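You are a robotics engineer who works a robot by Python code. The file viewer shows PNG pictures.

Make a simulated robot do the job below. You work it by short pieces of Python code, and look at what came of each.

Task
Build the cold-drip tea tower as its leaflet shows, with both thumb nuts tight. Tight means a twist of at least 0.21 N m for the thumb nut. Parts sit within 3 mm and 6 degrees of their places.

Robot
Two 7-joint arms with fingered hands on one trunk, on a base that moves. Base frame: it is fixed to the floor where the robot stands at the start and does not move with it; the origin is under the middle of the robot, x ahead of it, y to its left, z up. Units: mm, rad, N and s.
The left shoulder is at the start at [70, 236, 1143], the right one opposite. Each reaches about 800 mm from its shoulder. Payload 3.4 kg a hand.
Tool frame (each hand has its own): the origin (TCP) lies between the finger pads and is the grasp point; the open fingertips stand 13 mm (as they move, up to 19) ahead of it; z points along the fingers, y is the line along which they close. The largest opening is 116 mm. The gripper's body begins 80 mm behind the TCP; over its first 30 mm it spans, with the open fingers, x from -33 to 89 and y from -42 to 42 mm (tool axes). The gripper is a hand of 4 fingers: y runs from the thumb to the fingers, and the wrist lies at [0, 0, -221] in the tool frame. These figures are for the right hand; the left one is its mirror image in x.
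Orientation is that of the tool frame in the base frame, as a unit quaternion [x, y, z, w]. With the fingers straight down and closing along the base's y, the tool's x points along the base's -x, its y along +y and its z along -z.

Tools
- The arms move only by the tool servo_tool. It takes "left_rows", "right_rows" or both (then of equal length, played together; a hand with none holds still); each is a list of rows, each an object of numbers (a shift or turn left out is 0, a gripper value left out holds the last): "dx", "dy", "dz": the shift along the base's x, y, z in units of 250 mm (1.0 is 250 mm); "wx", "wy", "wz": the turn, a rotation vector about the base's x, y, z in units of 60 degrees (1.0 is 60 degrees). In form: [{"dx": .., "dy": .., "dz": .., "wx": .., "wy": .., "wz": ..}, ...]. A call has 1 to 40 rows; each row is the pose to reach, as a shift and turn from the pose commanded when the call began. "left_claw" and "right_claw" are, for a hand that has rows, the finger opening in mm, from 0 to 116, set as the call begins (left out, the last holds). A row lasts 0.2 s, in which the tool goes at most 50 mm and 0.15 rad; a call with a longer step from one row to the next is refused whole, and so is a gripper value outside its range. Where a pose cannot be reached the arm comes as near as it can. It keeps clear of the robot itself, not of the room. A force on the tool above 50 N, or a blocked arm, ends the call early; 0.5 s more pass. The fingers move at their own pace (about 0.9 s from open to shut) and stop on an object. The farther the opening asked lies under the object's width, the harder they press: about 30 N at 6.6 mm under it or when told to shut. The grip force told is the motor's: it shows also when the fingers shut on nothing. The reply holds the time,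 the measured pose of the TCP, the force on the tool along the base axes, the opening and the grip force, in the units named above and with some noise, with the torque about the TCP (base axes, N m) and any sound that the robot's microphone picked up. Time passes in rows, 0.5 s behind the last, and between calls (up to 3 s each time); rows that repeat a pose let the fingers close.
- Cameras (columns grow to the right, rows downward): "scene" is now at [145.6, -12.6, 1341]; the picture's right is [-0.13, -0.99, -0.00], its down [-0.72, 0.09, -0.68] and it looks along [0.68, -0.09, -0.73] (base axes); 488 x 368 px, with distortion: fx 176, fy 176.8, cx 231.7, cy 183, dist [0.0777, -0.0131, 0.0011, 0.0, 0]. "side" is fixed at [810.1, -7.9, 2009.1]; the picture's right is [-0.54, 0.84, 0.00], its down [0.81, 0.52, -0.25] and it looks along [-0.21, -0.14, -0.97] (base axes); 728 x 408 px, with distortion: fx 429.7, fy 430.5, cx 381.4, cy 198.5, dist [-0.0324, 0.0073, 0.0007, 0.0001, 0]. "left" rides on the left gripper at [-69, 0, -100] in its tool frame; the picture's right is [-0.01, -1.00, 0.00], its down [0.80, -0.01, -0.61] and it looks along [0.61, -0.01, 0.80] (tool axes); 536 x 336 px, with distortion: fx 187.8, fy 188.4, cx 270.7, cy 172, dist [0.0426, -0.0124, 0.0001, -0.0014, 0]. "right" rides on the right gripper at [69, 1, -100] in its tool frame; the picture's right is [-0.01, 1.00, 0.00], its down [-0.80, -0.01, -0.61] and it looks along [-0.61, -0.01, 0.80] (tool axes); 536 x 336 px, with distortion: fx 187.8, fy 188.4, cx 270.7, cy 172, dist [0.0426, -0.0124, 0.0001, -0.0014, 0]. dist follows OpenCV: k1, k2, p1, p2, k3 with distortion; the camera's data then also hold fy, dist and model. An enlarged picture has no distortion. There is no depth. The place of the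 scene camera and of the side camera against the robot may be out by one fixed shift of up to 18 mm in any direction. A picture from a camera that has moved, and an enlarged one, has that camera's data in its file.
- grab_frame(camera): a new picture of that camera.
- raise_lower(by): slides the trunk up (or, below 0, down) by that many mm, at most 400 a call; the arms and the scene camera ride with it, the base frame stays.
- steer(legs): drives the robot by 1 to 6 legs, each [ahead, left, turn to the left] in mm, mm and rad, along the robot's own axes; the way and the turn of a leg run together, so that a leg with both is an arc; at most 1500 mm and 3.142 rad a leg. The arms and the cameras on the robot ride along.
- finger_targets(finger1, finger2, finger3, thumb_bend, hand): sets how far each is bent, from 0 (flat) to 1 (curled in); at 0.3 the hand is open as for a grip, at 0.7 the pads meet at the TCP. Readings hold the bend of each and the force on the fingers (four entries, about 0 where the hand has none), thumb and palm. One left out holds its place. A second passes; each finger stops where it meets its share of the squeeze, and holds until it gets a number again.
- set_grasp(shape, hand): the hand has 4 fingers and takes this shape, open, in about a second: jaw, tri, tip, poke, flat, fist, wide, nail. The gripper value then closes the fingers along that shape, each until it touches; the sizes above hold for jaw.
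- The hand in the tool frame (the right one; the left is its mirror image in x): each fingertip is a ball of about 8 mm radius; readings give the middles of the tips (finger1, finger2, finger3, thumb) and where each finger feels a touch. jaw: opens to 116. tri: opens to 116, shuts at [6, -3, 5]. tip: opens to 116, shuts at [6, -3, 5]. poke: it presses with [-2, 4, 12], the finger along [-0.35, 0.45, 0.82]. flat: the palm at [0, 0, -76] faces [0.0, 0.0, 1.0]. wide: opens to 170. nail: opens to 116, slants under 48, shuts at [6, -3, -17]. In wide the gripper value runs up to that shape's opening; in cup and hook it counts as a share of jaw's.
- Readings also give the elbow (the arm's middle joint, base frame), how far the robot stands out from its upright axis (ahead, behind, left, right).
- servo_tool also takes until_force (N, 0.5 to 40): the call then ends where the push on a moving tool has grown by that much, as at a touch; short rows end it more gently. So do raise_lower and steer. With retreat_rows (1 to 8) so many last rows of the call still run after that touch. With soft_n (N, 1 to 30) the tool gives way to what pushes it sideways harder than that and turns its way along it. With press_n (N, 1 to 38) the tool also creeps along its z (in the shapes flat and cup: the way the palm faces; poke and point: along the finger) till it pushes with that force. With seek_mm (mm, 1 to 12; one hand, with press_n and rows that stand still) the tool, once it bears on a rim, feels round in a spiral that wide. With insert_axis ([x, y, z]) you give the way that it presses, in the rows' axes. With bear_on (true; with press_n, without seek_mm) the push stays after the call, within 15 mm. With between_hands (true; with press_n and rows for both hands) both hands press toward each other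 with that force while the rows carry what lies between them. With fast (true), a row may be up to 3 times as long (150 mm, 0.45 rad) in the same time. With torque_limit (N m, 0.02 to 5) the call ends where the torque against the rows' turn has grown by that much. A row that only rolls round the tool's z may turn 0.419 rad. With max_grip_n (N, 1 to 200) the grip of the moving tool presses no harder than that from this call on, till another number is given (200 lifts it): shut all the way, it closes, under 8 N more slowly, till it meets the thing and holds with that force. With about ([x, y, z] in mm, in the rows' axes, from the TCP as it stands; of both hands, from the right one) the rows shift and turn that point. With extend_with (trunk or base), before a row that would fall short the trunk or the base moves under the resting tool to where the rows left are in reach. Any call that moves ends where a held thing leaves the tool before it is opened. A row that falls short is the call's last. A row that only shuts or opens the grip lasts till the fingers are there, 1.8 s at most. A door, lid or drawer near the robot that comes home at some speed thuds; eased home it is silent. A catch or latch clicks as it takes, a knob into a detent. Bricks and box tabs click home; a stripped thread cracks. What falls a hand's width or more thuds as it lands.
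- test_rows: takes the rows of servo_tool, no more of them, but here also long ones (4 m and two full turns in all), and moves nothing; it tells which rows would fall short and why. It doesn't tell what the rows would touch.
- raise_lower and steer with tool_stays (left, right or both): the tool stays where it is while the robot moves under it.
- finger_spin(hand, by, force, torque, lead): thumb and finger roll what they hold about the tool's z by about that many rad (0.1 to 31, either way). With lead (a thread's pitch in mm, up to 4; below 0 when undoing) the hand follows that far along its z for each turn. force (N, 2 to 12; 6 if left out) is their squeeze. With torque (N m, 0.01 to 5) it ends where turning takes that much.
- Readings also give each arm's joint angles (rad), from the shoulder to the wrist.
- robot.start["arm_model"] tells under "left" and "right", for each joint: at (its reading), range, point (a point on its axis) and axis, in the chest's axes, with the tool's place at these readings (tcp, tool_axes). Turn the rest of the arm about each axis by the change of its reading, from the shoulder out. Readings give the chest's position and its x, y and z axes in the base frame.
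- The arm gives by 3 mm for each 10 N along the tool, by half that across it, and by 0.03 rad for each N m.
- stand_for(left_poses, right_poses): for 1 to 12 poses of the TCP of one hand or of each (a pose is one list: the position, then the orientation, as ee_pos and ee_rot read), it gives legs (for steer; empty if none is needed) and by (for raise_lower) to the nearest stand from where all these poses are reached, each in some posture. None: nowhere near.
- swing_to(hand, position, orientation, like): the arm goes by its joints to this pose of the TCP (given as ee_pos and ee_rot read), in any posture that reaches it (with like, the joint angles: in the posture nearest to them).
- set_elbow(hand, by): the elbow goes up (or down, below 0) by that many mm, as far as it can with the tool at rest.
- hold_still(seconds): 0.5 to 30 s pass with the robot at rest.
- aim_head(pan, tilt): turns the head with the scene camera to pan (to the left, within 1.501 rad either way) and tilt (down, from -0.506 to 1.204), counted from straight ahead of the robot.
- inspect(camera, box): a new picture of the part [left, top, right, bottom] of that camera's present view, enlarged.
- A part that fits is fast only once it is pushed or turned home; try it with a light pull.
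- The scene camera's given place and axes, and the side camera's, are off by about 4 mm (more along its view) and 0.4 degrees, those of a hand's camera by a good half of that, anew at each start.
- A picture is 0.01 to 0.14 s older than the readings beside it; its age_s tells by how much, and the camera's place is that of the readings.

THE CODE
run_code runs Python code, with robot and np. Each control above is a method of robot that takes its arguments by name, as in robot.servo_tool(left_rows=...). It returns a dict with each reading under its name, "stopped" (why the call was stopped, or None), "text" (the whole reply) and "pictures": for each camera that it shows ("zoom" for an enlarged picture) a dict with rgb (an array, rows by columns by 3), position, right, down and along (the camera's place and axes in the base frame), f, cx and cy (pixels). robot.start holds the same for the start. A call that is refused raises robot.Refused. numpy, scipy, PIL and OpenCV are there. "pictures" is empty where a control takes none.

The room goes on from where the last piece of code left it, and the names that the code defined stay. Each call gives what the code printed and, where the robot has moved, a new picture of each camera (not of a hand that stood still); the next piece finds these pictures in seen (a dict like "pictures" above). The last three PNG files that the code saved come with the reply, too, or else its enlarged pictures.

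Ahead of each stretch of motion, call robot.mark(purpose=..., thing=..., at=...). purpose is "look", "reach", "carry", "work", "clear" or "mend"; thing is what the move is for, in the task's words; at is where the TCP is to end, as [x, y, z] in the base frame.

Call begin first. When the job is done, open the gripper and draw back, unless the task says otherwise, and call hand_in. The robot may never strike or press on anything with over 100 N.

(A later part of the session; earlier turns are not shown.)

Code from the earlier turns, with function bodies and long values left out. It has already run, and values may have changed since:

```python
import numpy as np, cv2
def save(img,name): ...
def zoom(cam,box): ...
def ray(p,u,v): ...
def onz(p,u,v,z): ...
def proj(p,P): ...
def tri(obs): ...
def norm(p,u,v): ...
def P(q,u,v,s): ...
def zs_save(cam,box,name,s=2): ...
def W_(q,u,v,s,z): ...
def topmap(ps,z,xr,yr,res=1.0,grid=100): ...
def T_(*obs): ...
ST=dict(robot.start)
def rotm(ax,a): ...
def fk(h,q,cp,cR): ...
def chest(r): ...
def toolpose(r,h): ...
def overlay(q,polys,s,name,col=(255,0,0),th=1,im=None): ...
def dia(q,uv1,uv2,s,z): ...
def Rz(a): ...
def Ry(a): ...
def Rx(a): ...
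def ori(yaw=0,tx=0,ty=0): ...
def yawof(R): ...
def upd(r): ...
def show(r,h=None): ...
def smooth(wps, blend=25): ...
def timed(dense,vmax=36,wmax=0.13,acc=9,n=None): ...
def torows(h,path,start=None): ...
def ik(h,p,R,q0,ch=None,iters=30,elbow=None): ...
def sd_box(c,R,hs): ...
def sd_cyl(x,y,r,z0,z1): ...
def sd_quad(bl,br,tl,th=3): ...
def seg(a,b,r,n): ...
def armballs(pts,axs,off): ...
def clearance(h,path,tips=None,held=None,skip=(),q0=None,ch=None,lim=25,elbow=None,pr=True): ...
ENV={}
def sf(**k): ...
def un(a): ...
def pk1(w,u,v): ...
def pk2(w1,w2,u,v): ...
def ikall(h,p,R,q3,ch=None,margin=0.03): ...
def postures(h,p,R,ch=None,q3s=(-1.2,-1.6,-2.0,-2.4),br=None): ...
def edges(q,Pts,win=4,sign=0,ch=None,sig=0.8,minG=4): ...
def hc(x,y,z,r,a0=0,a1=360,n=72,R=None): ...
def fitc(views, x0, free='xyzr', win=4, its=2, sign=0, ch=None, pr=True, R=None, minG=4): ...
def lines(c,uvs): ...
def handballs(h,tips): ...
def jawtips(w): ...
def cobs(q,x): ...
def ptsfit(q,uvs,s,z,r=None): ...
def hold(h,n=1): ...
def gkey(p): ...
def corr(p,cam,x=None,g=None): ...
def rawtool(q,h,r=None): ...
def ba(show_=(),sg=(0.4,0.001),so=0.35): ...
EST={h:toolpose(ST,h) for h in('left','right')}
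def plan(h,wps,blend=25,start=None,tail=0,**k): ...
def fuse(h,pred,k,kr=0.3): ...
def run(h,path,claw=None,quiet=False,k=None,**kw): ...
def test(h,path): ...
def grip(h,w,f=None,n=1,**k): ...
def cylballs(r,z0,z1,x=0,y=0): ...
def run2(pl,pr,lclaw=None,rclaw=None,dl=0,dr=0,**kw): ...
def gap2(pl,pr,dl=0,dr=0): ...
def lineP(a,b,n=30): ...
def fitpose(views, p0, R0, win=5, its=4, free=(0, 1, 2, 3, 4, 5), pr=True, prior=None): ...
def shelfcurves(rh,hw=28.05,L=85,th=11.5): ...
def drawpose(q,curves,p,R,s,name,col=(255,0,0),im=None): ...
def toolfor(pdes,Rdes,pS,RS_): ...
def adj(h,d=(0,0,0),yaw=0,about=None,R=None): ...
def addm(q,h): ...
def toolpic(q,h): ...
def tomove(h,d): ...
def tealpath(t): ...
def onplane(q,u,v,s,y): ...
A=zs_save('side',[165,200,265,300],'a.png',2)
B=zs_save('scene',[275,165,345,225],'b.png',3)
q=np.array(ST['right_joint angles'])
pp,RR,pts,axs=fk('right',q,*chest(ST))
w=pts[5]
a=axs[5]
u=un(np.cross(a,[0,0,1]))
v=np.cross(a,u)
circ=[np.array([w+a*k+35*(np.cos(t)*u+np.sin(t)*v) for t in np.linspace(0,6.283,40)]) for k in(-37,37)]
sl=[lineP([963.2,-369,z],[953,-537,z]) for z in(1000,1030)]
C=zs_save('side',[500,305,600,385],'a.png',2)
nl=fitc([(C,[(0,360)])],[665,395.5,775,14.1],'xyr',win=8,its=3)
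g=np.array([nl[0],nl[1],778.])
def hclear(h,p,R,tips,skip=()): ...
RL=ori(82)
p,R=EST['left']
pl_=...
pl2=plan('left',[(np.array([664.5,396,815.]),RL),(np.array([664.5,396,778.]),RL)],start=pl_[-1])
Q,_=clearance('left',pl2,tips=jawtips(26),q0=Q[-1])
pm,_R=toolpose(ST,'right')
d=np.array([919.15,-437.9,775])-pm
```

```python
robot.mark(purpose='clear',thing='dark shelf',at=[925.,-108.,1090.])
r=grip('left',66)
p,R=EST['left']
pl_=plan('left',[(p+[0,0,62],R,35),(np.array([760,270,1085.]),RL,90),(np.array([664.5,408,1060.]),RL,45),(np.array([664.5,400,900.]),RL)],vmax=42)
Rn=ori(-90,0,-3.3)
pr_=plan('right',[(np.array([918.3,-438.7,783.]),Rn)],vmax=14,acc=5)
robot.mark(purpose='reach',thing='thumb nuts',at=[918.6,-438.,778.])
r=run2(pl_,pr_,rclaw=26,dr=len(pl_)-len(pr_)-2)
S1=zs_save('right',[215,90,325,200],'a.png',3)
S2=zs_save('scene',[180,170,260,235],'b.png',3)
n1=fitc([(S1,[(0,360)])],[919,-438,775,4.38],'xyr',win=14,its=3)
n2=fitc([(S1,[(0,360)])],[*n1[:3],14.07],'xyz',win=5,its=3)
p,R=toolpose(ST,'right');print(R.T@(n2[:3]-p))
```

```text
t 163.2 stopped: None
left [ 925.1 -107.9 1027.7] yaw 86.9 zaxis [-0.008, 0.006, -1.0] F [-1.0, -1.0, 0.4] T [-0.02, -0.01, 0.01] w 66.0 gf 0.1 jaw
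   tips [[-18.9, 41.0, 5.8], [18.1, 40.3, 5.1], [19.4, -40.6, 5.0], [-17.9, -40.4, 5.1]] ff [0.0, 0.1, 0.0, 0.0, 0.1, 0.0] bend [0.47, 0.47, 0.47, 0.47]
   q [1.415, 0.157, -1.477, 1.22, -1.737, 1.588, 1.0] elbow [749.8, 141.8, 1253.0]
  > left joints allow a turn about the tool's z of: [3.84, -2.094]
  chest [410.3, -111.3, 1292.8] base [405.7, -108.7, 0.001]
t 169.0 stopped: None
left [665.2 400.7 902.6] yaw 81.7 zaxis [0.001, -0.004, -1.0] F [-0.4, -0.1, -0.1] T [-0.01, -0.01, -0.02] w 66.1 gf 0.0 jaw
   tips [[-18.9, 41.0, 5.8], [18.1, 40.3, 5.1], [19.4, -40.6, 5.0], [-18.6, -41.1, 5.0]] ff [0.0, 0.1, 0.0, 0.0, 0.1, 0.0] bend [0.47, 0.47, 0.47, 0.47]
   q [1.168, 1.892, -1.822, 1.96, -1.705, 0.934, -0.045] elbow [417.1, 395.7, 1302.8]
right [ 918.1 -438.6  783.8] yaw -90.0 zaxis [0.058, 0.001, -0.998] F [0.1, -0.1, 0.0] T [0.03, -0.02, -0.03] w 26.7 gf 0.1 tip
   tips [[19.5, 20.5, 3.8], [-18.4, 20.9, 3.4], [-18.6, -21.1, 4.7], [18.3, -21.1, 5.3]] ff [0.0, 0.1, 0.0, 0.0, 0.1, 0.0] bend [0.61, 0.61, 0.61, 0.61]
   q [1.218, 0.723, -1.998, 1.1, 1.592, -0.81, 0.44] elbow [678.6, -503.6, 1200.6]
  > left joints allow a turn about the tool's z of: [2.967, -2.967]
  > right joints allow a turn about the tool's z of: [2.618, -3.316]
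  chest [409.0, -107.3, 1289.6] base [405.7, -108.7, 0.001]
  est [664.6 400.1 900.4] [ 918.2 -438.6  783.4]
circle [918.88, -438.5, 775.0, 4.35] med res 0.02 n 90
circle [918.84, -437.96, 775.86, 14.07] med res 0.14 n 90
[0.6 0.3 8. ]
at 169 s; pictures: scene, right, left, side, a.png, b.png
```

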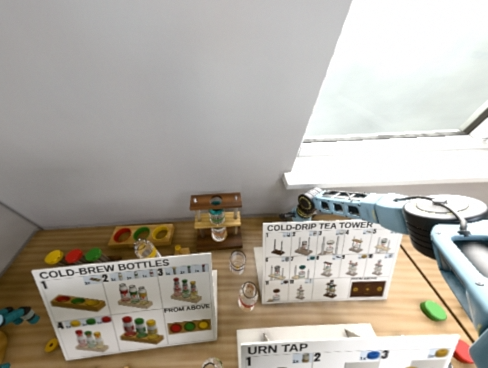

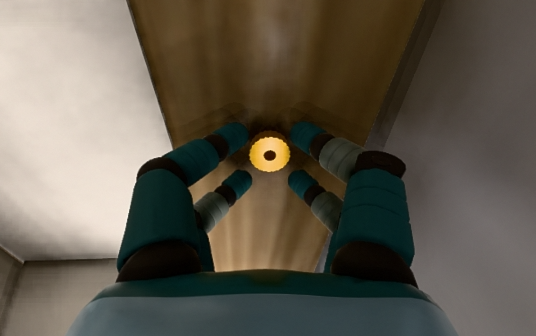

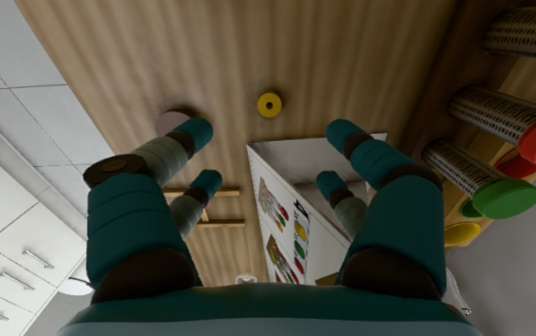

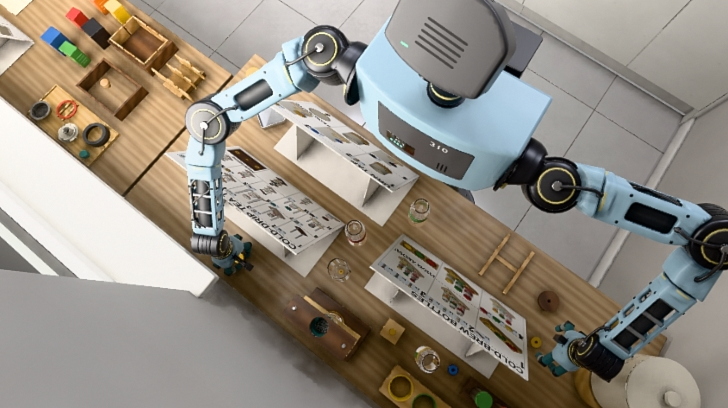

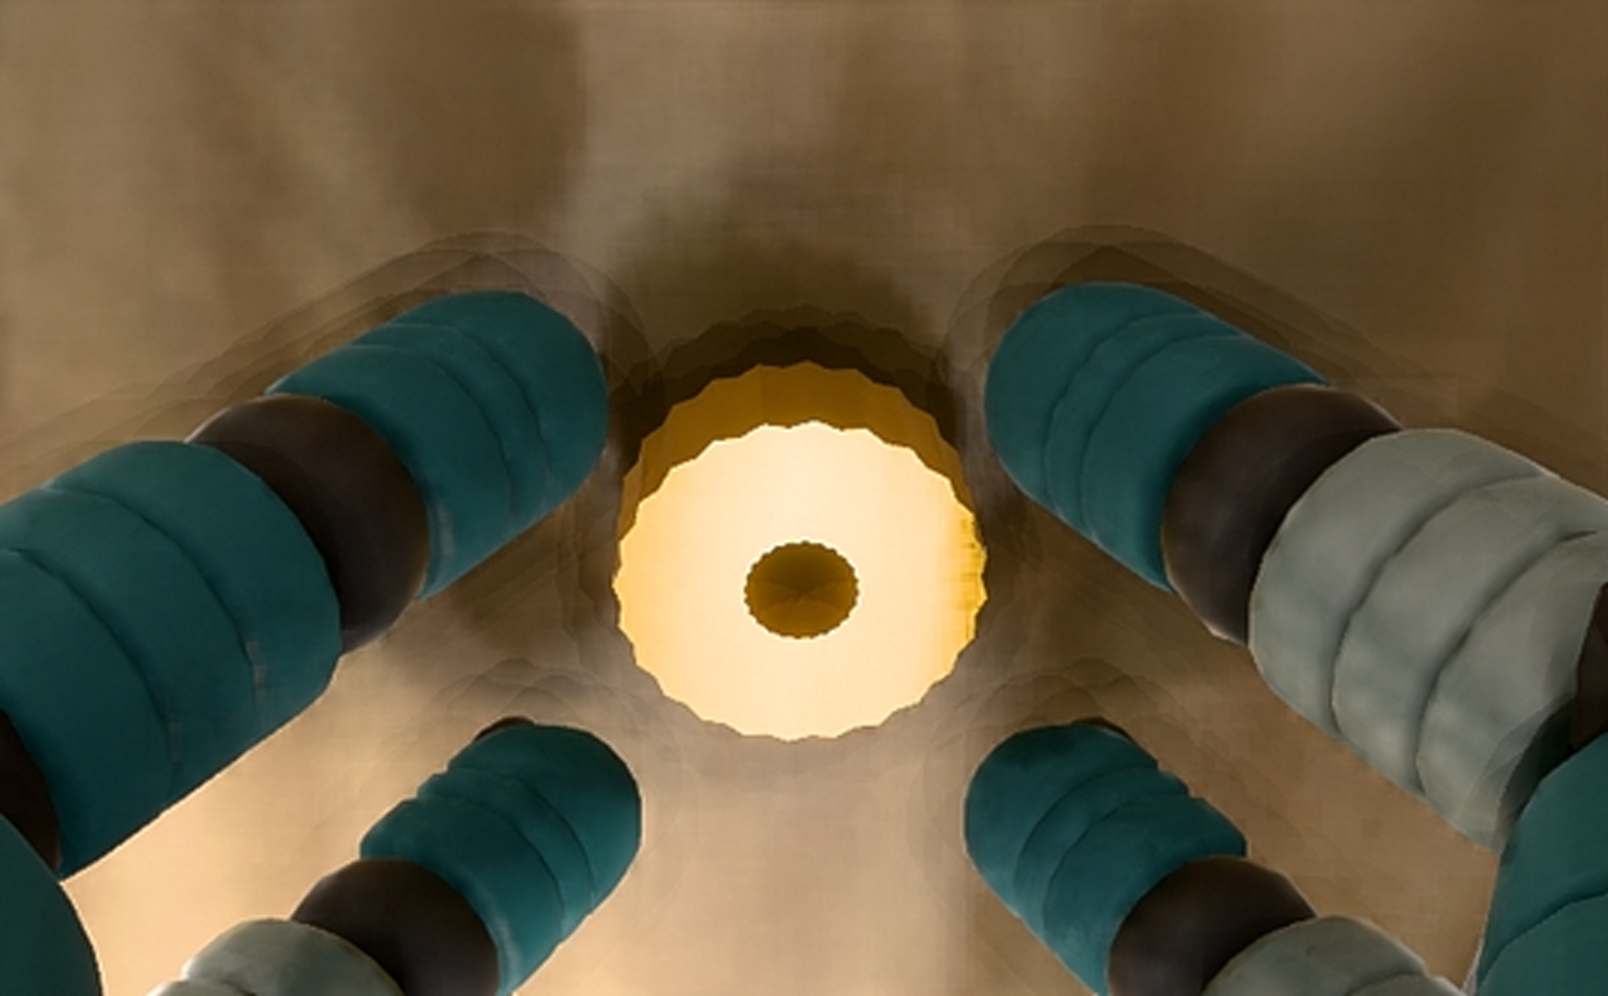

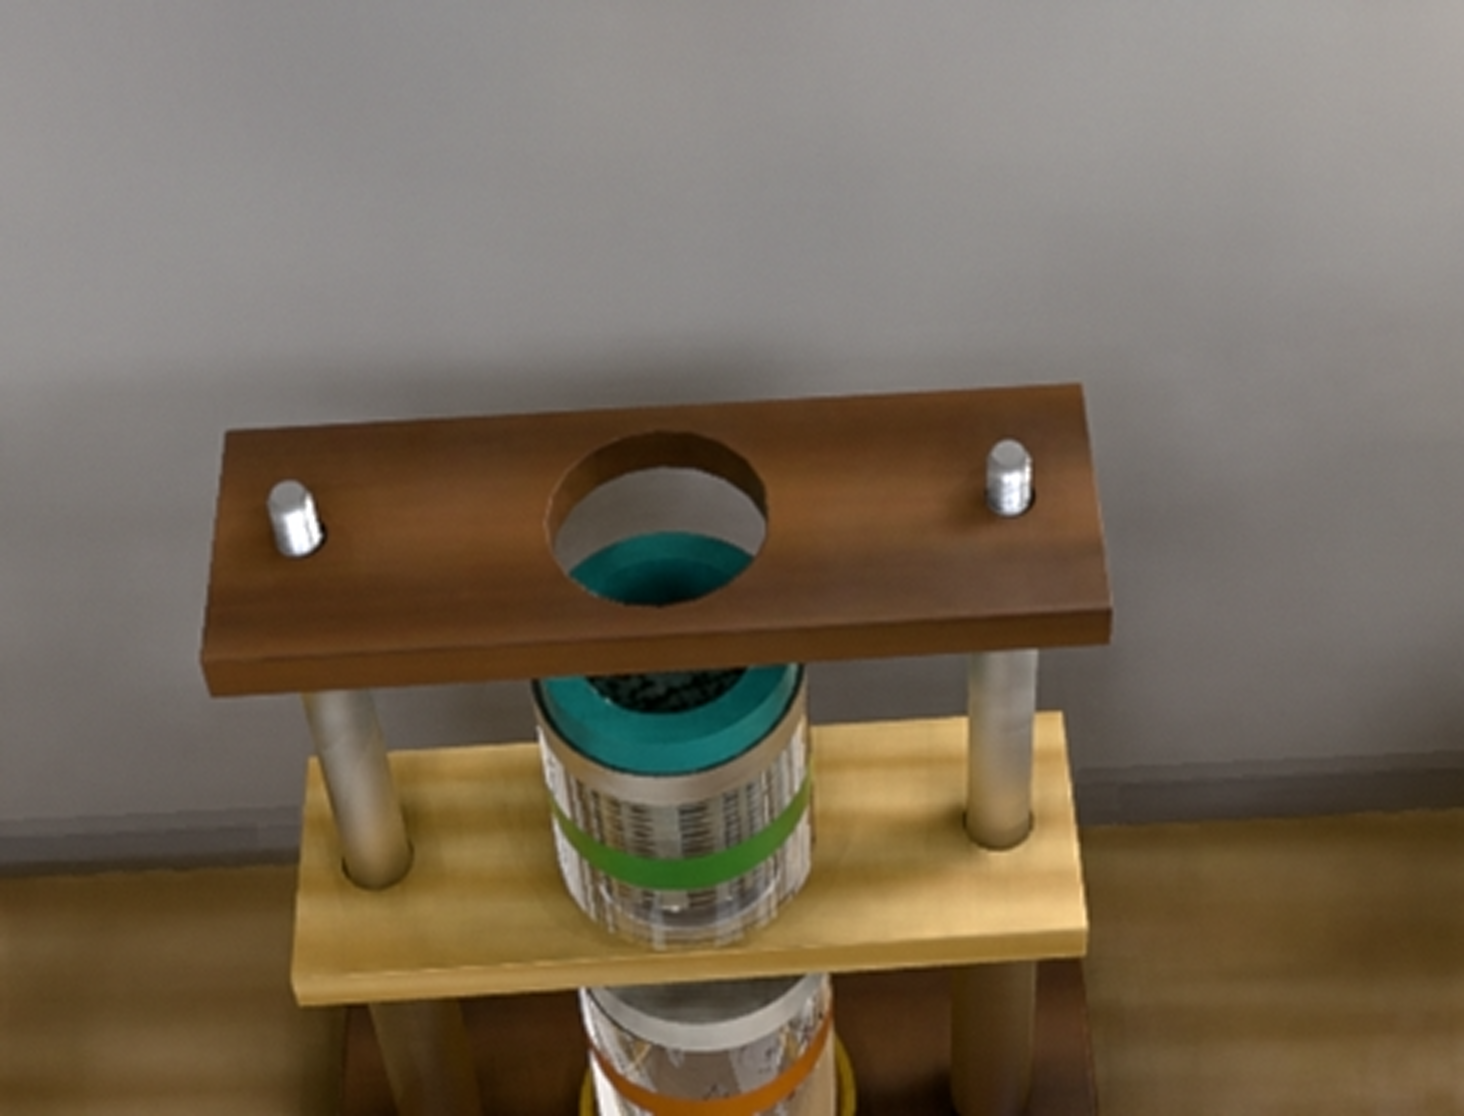

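```python
p,R=EST['right']
pa=[(p+[0.3,0.3,-d],R) for d in (2,4,5.5,7,8.5)]
r=run('right',pa,until_force=2)
S1=zs_save('right',[215,90,325,200],'a.png',3)
tp=toolpic(S1,'right')
Rt=toolpose(ST,'right')[1].T
n2=fitc([(tp,[(0,360)])],[0.5,0.3,3.5,4.37],'xy',win=14,its=3,R=Rt)
n2=fitc([(tp,[(0,360)])],[*n2[:3],14.07],'xyz',win=5,its=3,R=Rt)
```

```text
t 170.5 stopped: None
right [ 918.6 -438.5  774.7] yaw -90.0 zaxis [0.058, 0.001, -0.998] F [-0.9, 0.0, 0.3] T [0.0, -0.02, 0.0] w 26.7 gf 0.0 tip
   tips [[19.5, 20.5, 3.8], [-18.4, 20.9, 3.4], [-18.6, -21.1, 4.7], [18.3, -21.1, 5.3]] ff [0.0, 0.1, 0.1, 0.1, 0.1, 0.0] bend [0.61, 0.61, 0.61, 0.61]
   q [1.192, 0.698, -1.988, 1.056, 1.602, -0.799, 0.421] elbow [683.9, -500.3, 1197.6]
  > right joints allow a turn about the tool's z of: [2.618, -3.316]
  chest [409.0, -107.3, 1289.6] base [405.7, -108.7, 0.001]
  est [ 918.5 -438.4  774.8]
circle [-3.09, -0.91, 3.5, 4.37] med res 0.11 n 90
circle [-0.37, -0.81, -0.45, 14.07] med res 0.13 n 90
at 171 s; pictures: scene, right, side, a.png
```

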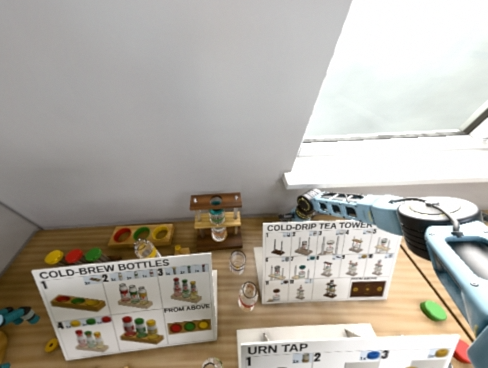

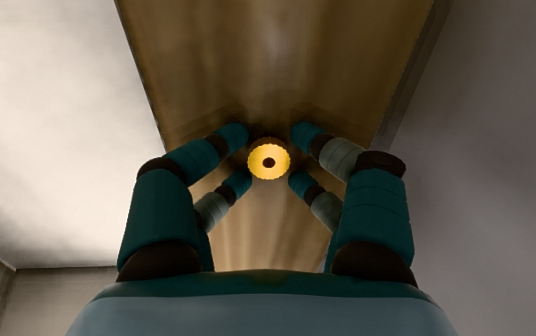

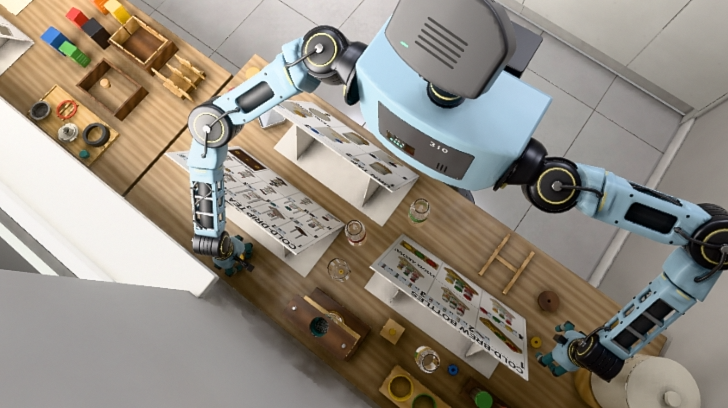

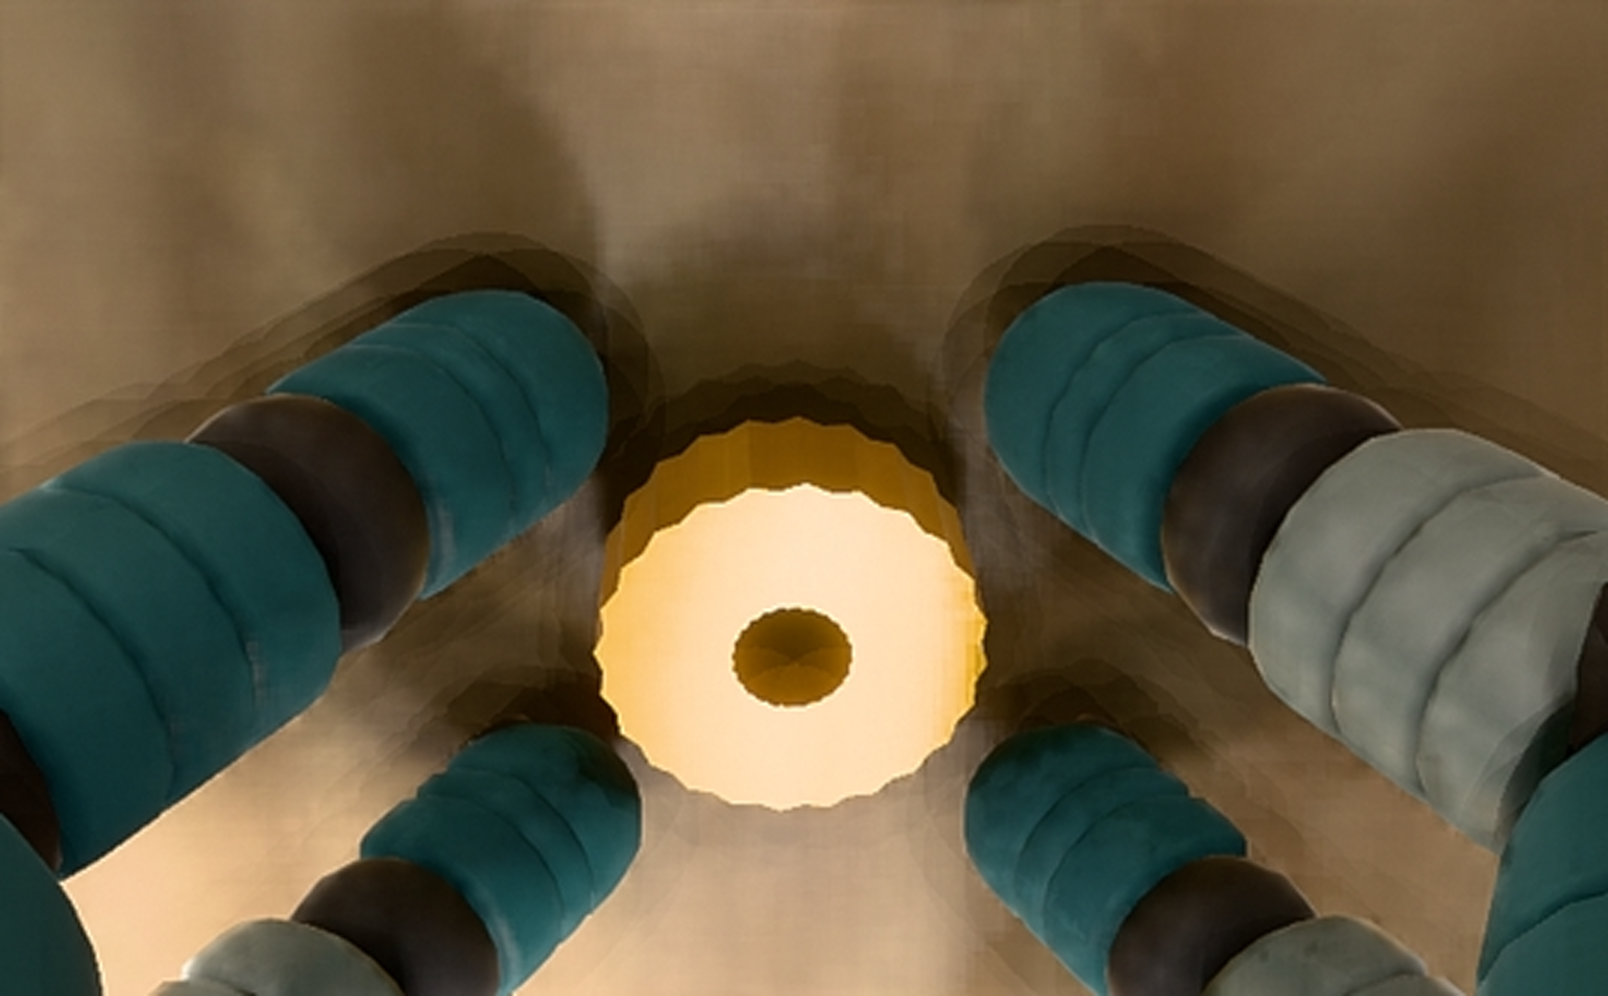

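```python
tips=np.array(ST['right_fingertips'])
def ballsil(q,c,r):
    o=np.array(q['position']);d=un(c-o);u=un(np.cross(d,[0,1,0.3]));v=np.cross(d,u)
    return np.array([c+r*(np.cos(t)*u+np.sin(t)*v) for t in np.linspace(0,6.283,50)])
im=overlay(tp,[ballsil(tp,t,8) for t in tips]+[t for t in tips],3,'a.png')
print(ST['right_fingertips'],ST.get('right_touch'))
```

```text
[[19.5, 20.5, 3.8], [-18.4, 20.9, 3.4], [-18.6, -21.1, 4.7], [18.3, -21.1, 5.3]] [[17.8, 21.4, 4.2], [-15.2, 21.1, 5.7], [-16.9, -17.5, 5.1], [16.2, -19.0, 4.7]]
at 171 s; pictures: a.png
```

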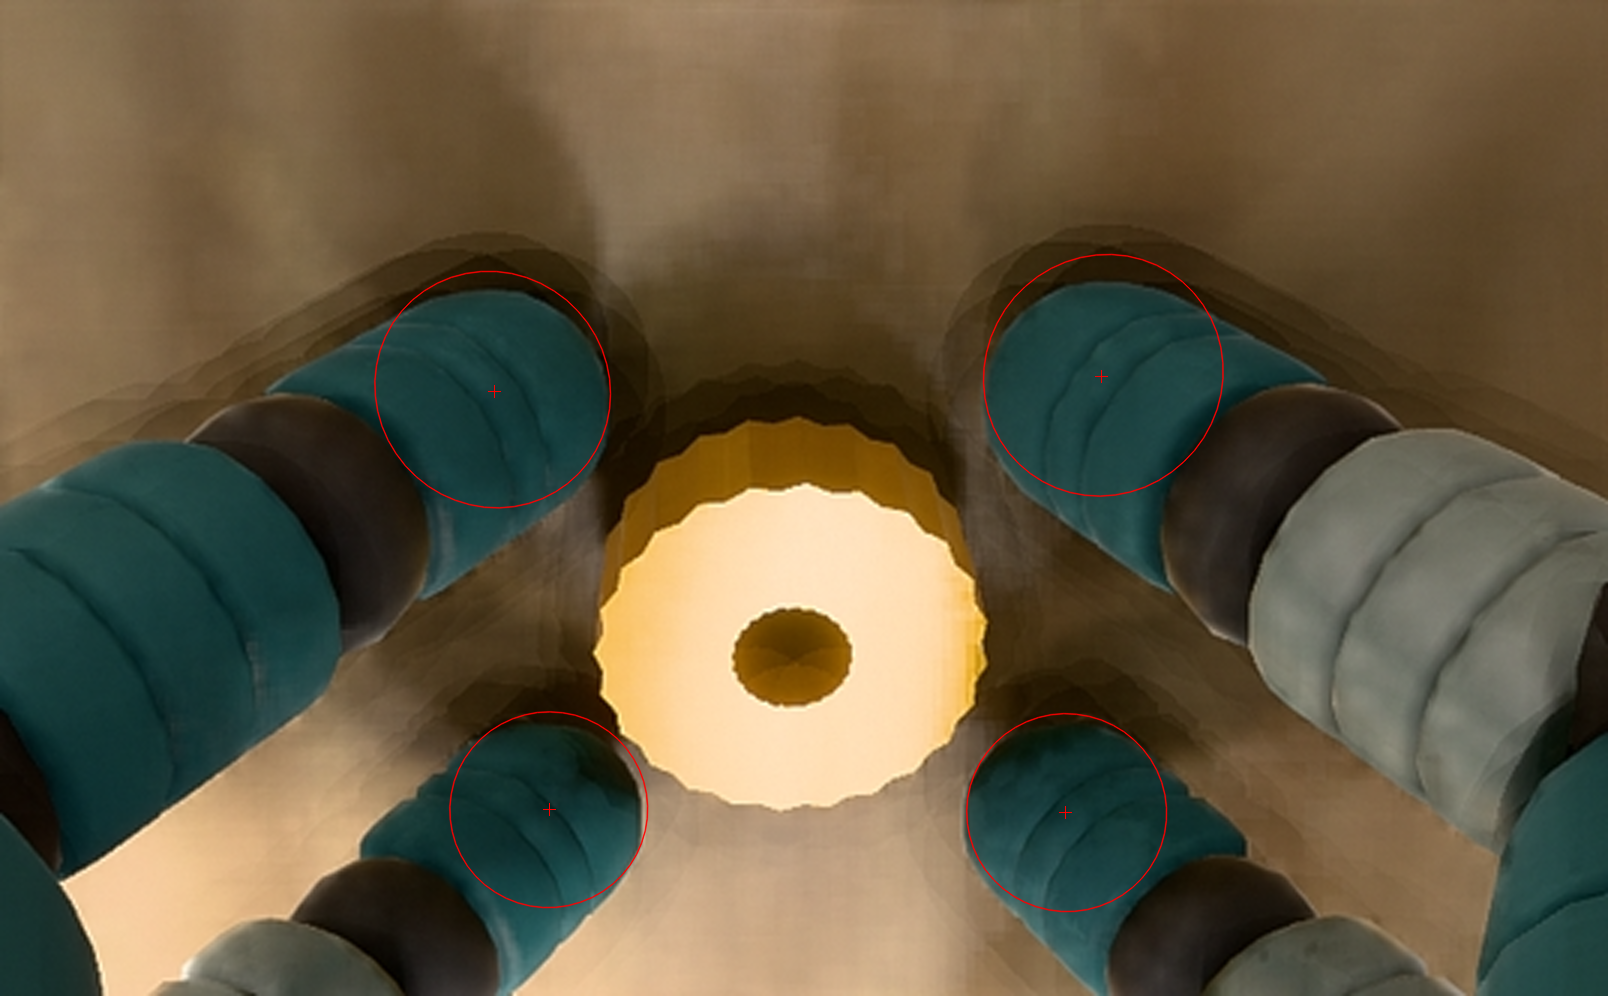

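```python
p,R=EST['right']
r=run('right',[(p+[-0.3,0,0],R)]*4,claw=0,max_grip_n=12)
print(r['text'].split('right_ee_pos')[1][:900])
S1=zs_save('right',[215,90,325,200],'a.png',3)
```

```text
t 172.3 stopped: None
right [ 920.  -438.   773.7] yaw -90.0 zaxis [0.057, 0.0, -0.998] F [0.1, -0.1, -0.2] T [-0.01, -0.02, -0.05] w 0.1 gf 12.3 tip
   tips [[19.4, 7.1, 3.2], [-19.2, 8.6, 3.2], [-19.2, -3.1, 2.8], [18.6, -2.9, 2.9]] ff [0.0, 0.0, 0.1, 0.0, 0.1, 0.1] bend [0.71, 0.71, 0.73, 0.7]
   q [1.19, 0.7, -1.988, 1.054, 1.602, -0.799, 0.419] elbow [683.9, -500.3, 1197.6]
  > right joints allow a turn about the tool's z of: [2.618, -3.316]
  chest [409.2, -107.4, 1289.6] base [405.7, -108.7, 0.001]
  est [ 919.1 -438.2  774.2]
: [920.0, -438.0, 773.7]
right_ee_rot: [0.707, 0.707, 0.02, 0.02]
right_wrist_force: [0.1, -0.1, -0.2]
right_mean force: [0.02, -0.06, 0.35]
right_torque: [-0.01, -0.02, -0.05]
right_grip_width: 0.1
right_gripper_force: 12.3
right_shape: tip
right_bend: [0.71, 0.71, 0.73, 0.7]
right_finger forces: [0.0, 0.0, 0.1, 0.0, 0.1, 0.1]
right_fingertips: [[19.4, 7.1, 3.2], [-19.2, 8.6, 3.2], [-19.2, -3.1, 2.8], [18.6, -2.9, 2.9]]
right_joint angles: [1.19, 0.7, -1.988, 1.054, 1.602, -0.799, 0.419]
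right_elbow: [683.9, -500.3, 1197.6]
right joints allow a turn about the tool's z of: [2.618, -3.316]
trunk travel left (down, up): [-799.0, 141.0]
robot x, y, heading: [405.7, -108.7, 0.001]
stands out: [562.0, 263.0, 606.0, 461.0]
chest position: [409.2, -107.4, 1289.6]
chest axes: [[1.0, -0.0009, -0.002], [0.0009, 1.0, -0.0006], [0.002, 0.0006, 1.0]]
head pan, tilt: [-0.129, 0.817]
at 172 s; pictures: scene, right, side, a.png
```

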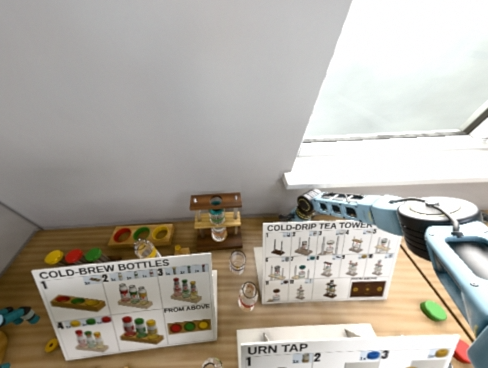

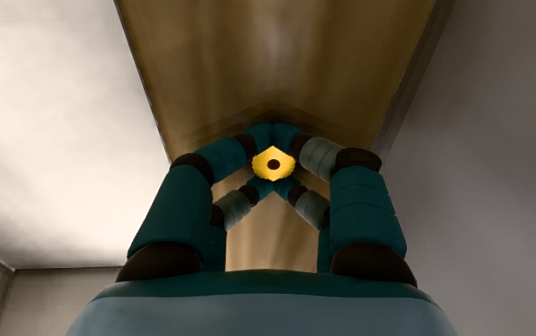

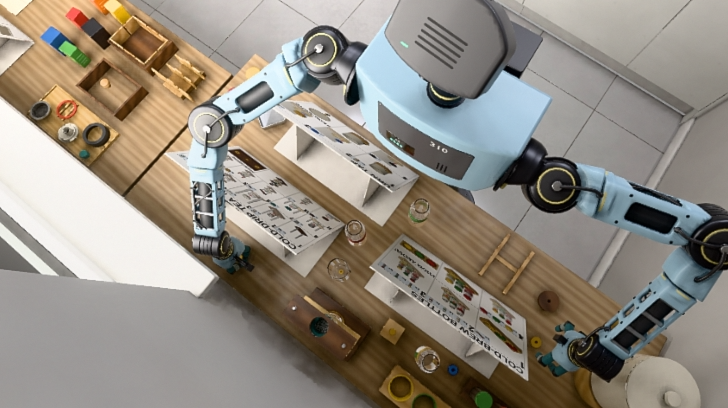

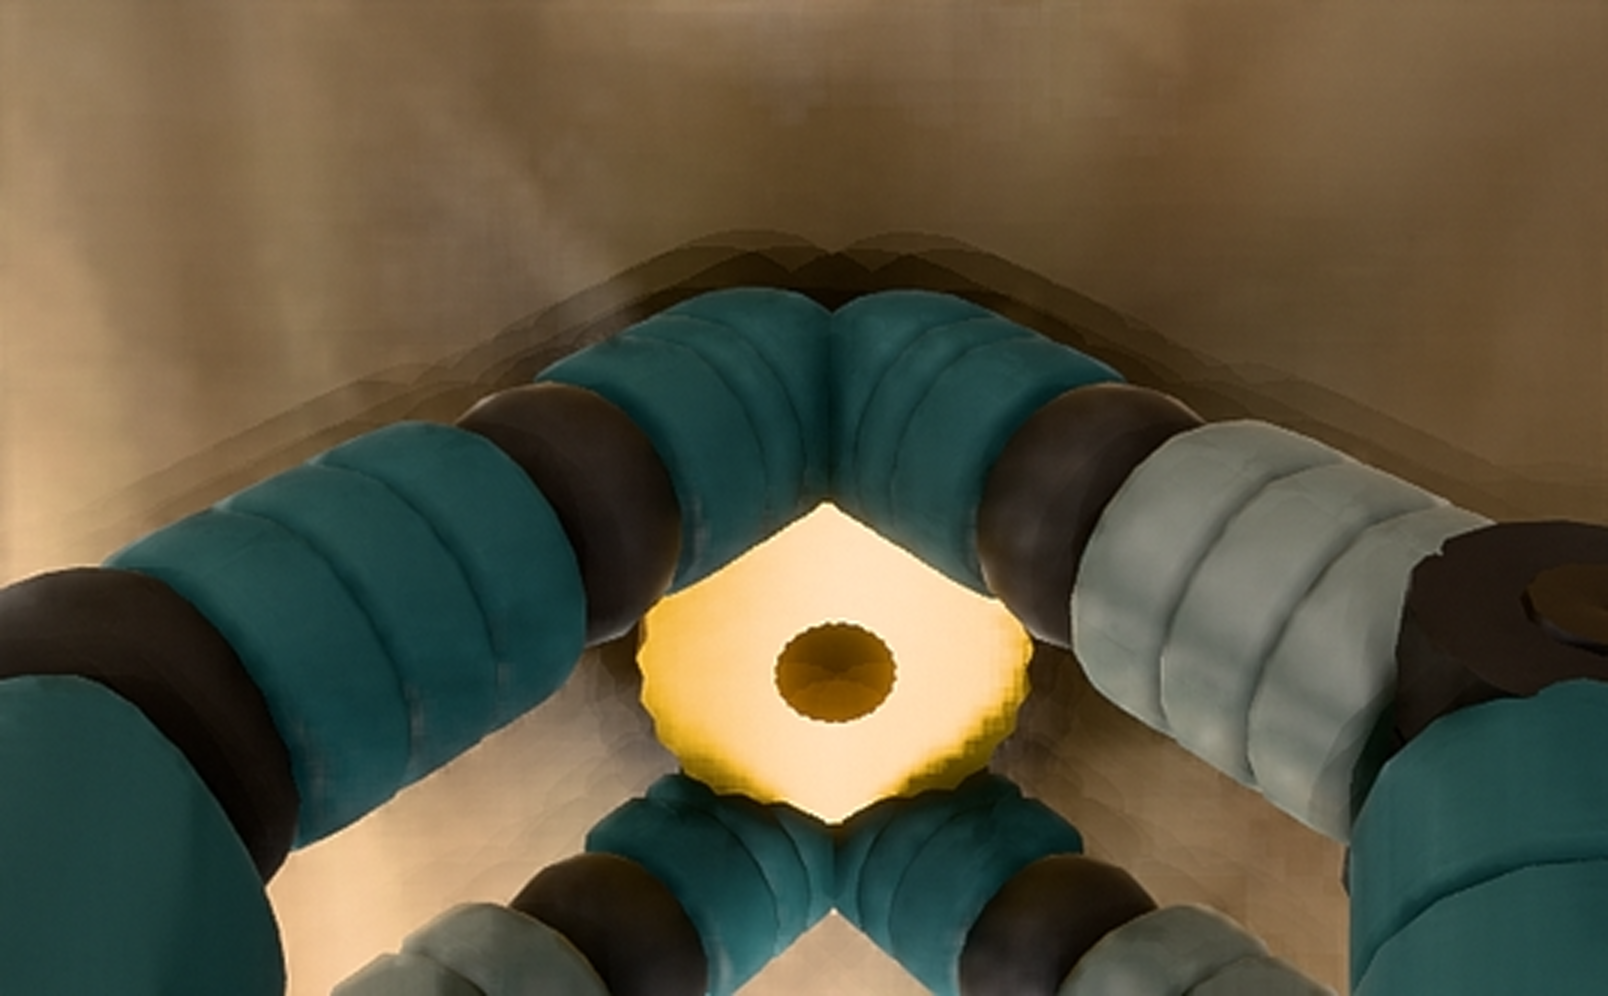

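```python
tp=toolpic(S1,'right');Rt=toolpose(ST,'right')[1].T
n1=fitc([(tp,[(0,360)])],[-0.5,2.3,-0.8,4.37],'xy',win=14,its=3,R=Rt)
n2=fitc([(tp,[(0,360)]),],n1,'xyz',win=3,its=2,R=Rt)
p,R=EST['right']
tgt=p+R@np.array([n1[0]-19,n1[1]-0.3,0]);tgt[2]=p[2]+0.3;print(p,tgt)
pa=[(p,R)]*2+plan('right',[(tgt,R)],vmax=10,acc=5,tail=1)
Q,_=clearance('right',pa,tips=jawtips(40))
```

```text
circle [-1.57, 2.31, -0.8, 4.37] med res 0.04 n 90
circle [-1.04, 2.31, -1.55, 4.37] med res 0.03 n 90
[ 919.1 -438.2  774.2] [ 921.1 -458.8  774.5]
rows 7 ik err 0.0 q end [1.17, 0.71, -1.96, 0.98, 1.65, -0.8, 0.32] elbow [ 678.8 -500.6 1191.9]
   [(-5.2, 'fingers', 'table', 0), (1.6, 'fingers', 'nutR', 5), (3.7, 'wrist', 'sill', 5), (7.9, 'forearm', 'leafT', 0)]
at 172 s; pictures: none, as the robot has not moved
```

```python
p,R=EST['right']
tgt=np.array([919.8,-458.3,774.6]);R2=ori(-90,0,-3.5)
robot.mark(purpose='mend',thing='thumb nut: regrip with thumb and first finger',at=tgt.tolist())
pa=[(p,R)]*2+plan('right',[(tgt,R2)],vmax=10,acc=5,tail=1)
r=run('right',pa,claw=40,until_force=4)
S1=zs_save('right',[215,70,325,180],'a.png',3)
tp=toolpic(S1,'right');Rt=toolpose(ST,'right')[1].T
n1=fitc([(tp,[(0,360)])],[19,1.5,-0.8,4.37],'xy',win=14,its=3,R=Rt)
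n2=fitc([(tp,[(0,360)])],[*n1[:3],14.07],'xyz',win=5,its=3,R=Rt)
overlay(tp,[hc(*n2,R=Rt)]+[ballsil(tp,t,5.5) for t in np.array(ST['right_fingertips'])],3,'a.png')
```

```text
t 174.7 stopped: None
right [ 920.3 -459.3  775.8] yaw -90.0 zaxis [0.057, 0.0, -0.998] F [0.2, 0.3, 0.3] T [0.03, 0.0, -0.01] w 40.4 gf 0.0 tip
   tips [[18.6, 27.6, 5.1], [-19.1, 27.7, 4.5], [-19.5, -28.2, 4.9], [17.5, -27.4, 4.8]] ff [0.0, 0.0, 0.2, 0.0, 0.6, 0.1] bend [0.56, 0.56, 0.56, 0.56]
   q [1.175, 0.723, -1.963, 1.018, 1.63, -0.805, 0.34] elbow [678.4, -504.5, 1194.6]
  > right joints allow a turn about the tool's z of: [2.618, -3.316]
  chest [408.8, -107.2, 1289.6] base [405.7, -108.7, 0.001]
  est [ 920.  -458.8  775.2]
circle [20.25, 0.01, -0.8, 4.37] med res 0.03 n 90
circle [19.97, 0.02, -0.28, 14.07] med res 0.14 n 87
at 175 s; pictures: scene, right, side, a.png
```

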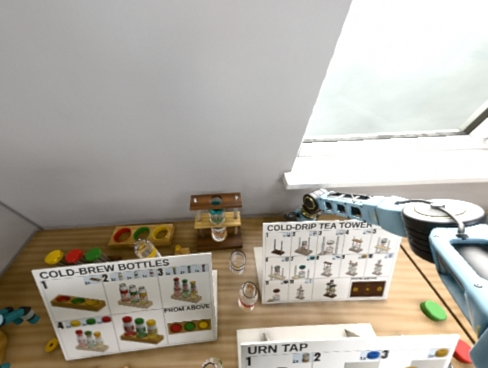

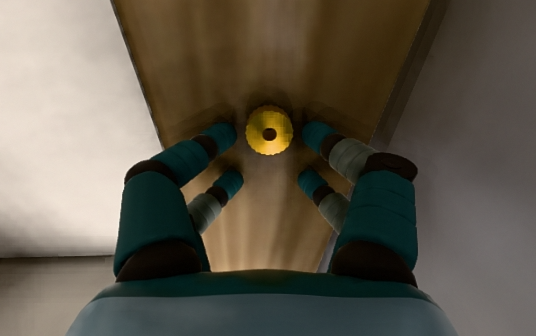

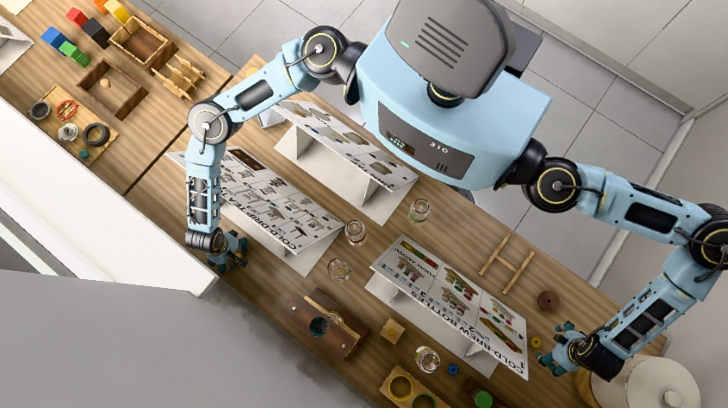

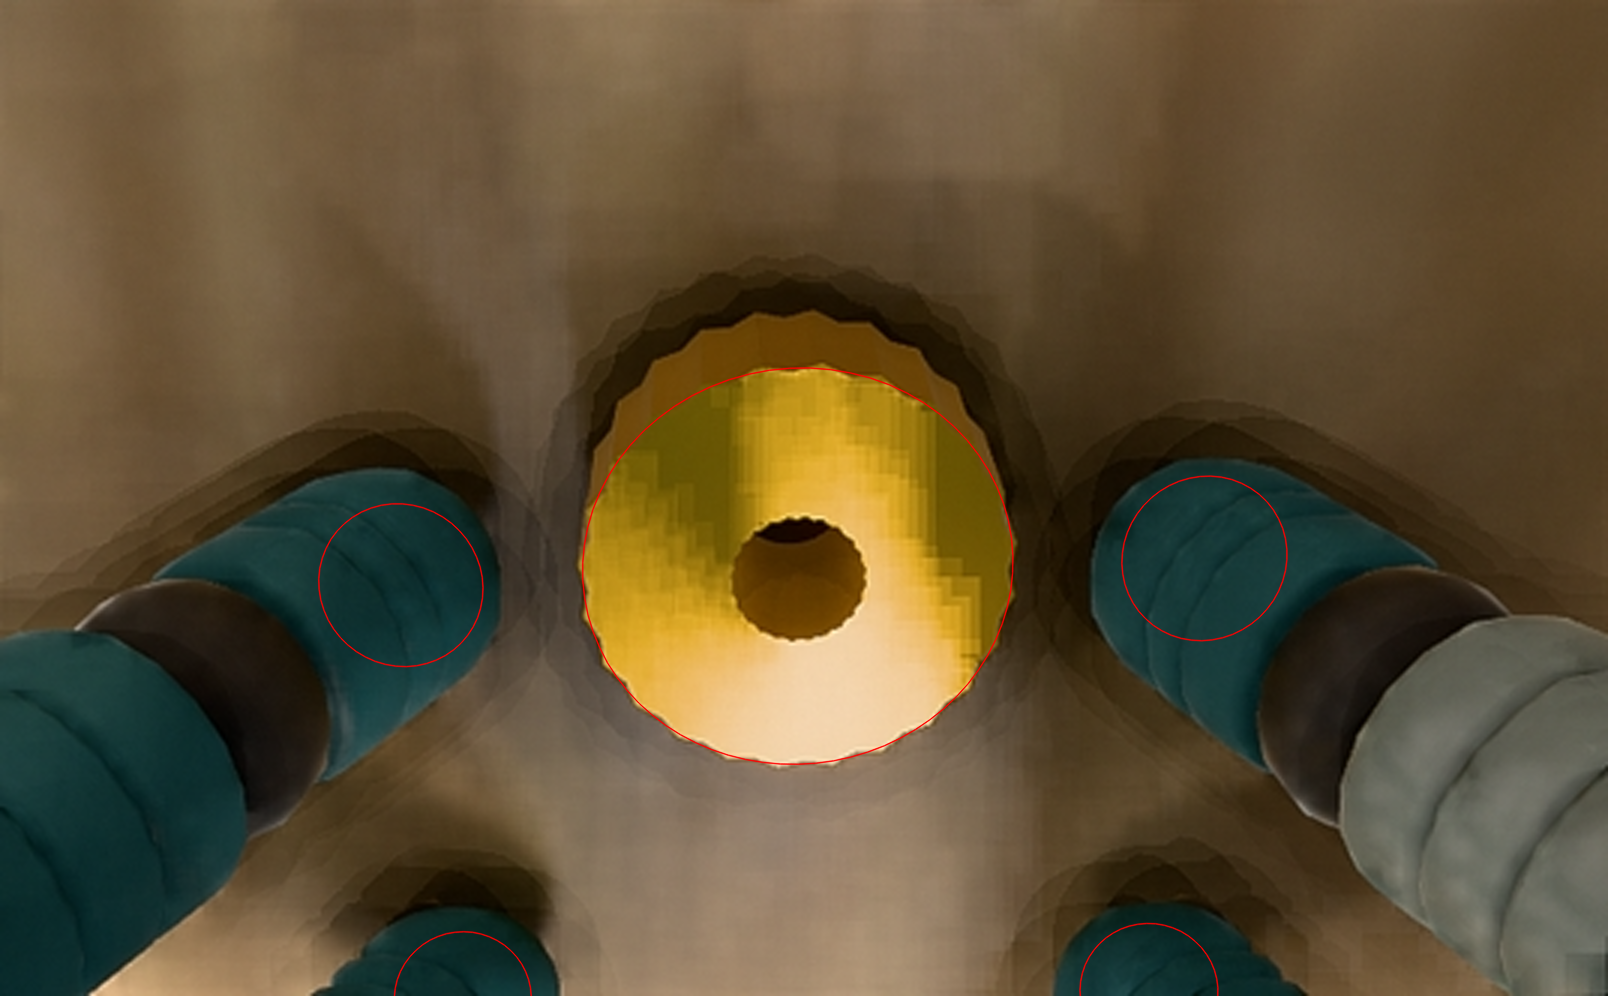

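```python
p,R=EST['right']
r=run('right',[(p+[0,1.1,0.6],R)]*2,quiet=True) if False else None
r=run('right',[(p+[0,1.1,0.6],R)]*6,claw=0,max_grip_n=7.5)
print(r.get('right_touch'))
S1=zs_save('right',[215,70,325,180],'a.png',3)
tp=toolpic(S1,'right');Rt=toolpose(ST,'right')[1].T
n1=fitc([(tp,[(0,360)])],[19,0,0,4.37],'xy',win=14,its=3,R=Rt)
n2=fitc([(tp,[(40,140),(220,320)])],[*n1[:3],14.07],'xyz',win=5,its=3,R=Rt)
```

```text
t 176.4 stopped: None
right [ 919.7 -456.8  776.7] yaw -90.0 zaxis [0.058, 0.001, -0.998] F [0.2, 0.4, 0.8] T [0.02, -0.02, -0.03] w 16.3 gf 4.0 tip
   tips [[18.7, 21.7, 4.9], [-19.4, 6.3, 4.8], [-18.8, -8.0, 5.1], [18.4, -21.3, 5.5]] ff [0.2, 0.0, 0.1, 0.1, 0.1, 0.0] bend [0.6, 0.71, 0.7, 0.61]
   q [1.176, 0.724, -1.965, 1.026, 1.625, -0.803, 0.351] elbow [676.7, -507.6, 1196.3]
  > right joints allow a turn about the tool's z of: [2.618, -3.316]
  chest [409.0, -107.3, 1289.6] base [405.7, -108.7, 0.001]
  est [ 919.9 -457.2  776.2]
None
circle [18.88, 0.66, 0.0, 4.37] med res 0.03 n 90
circle [18.81, 0.68, 0.04, 14.07] med res 0.14 n 50
at 176 s; pictures: scene, right, side, a.png
```

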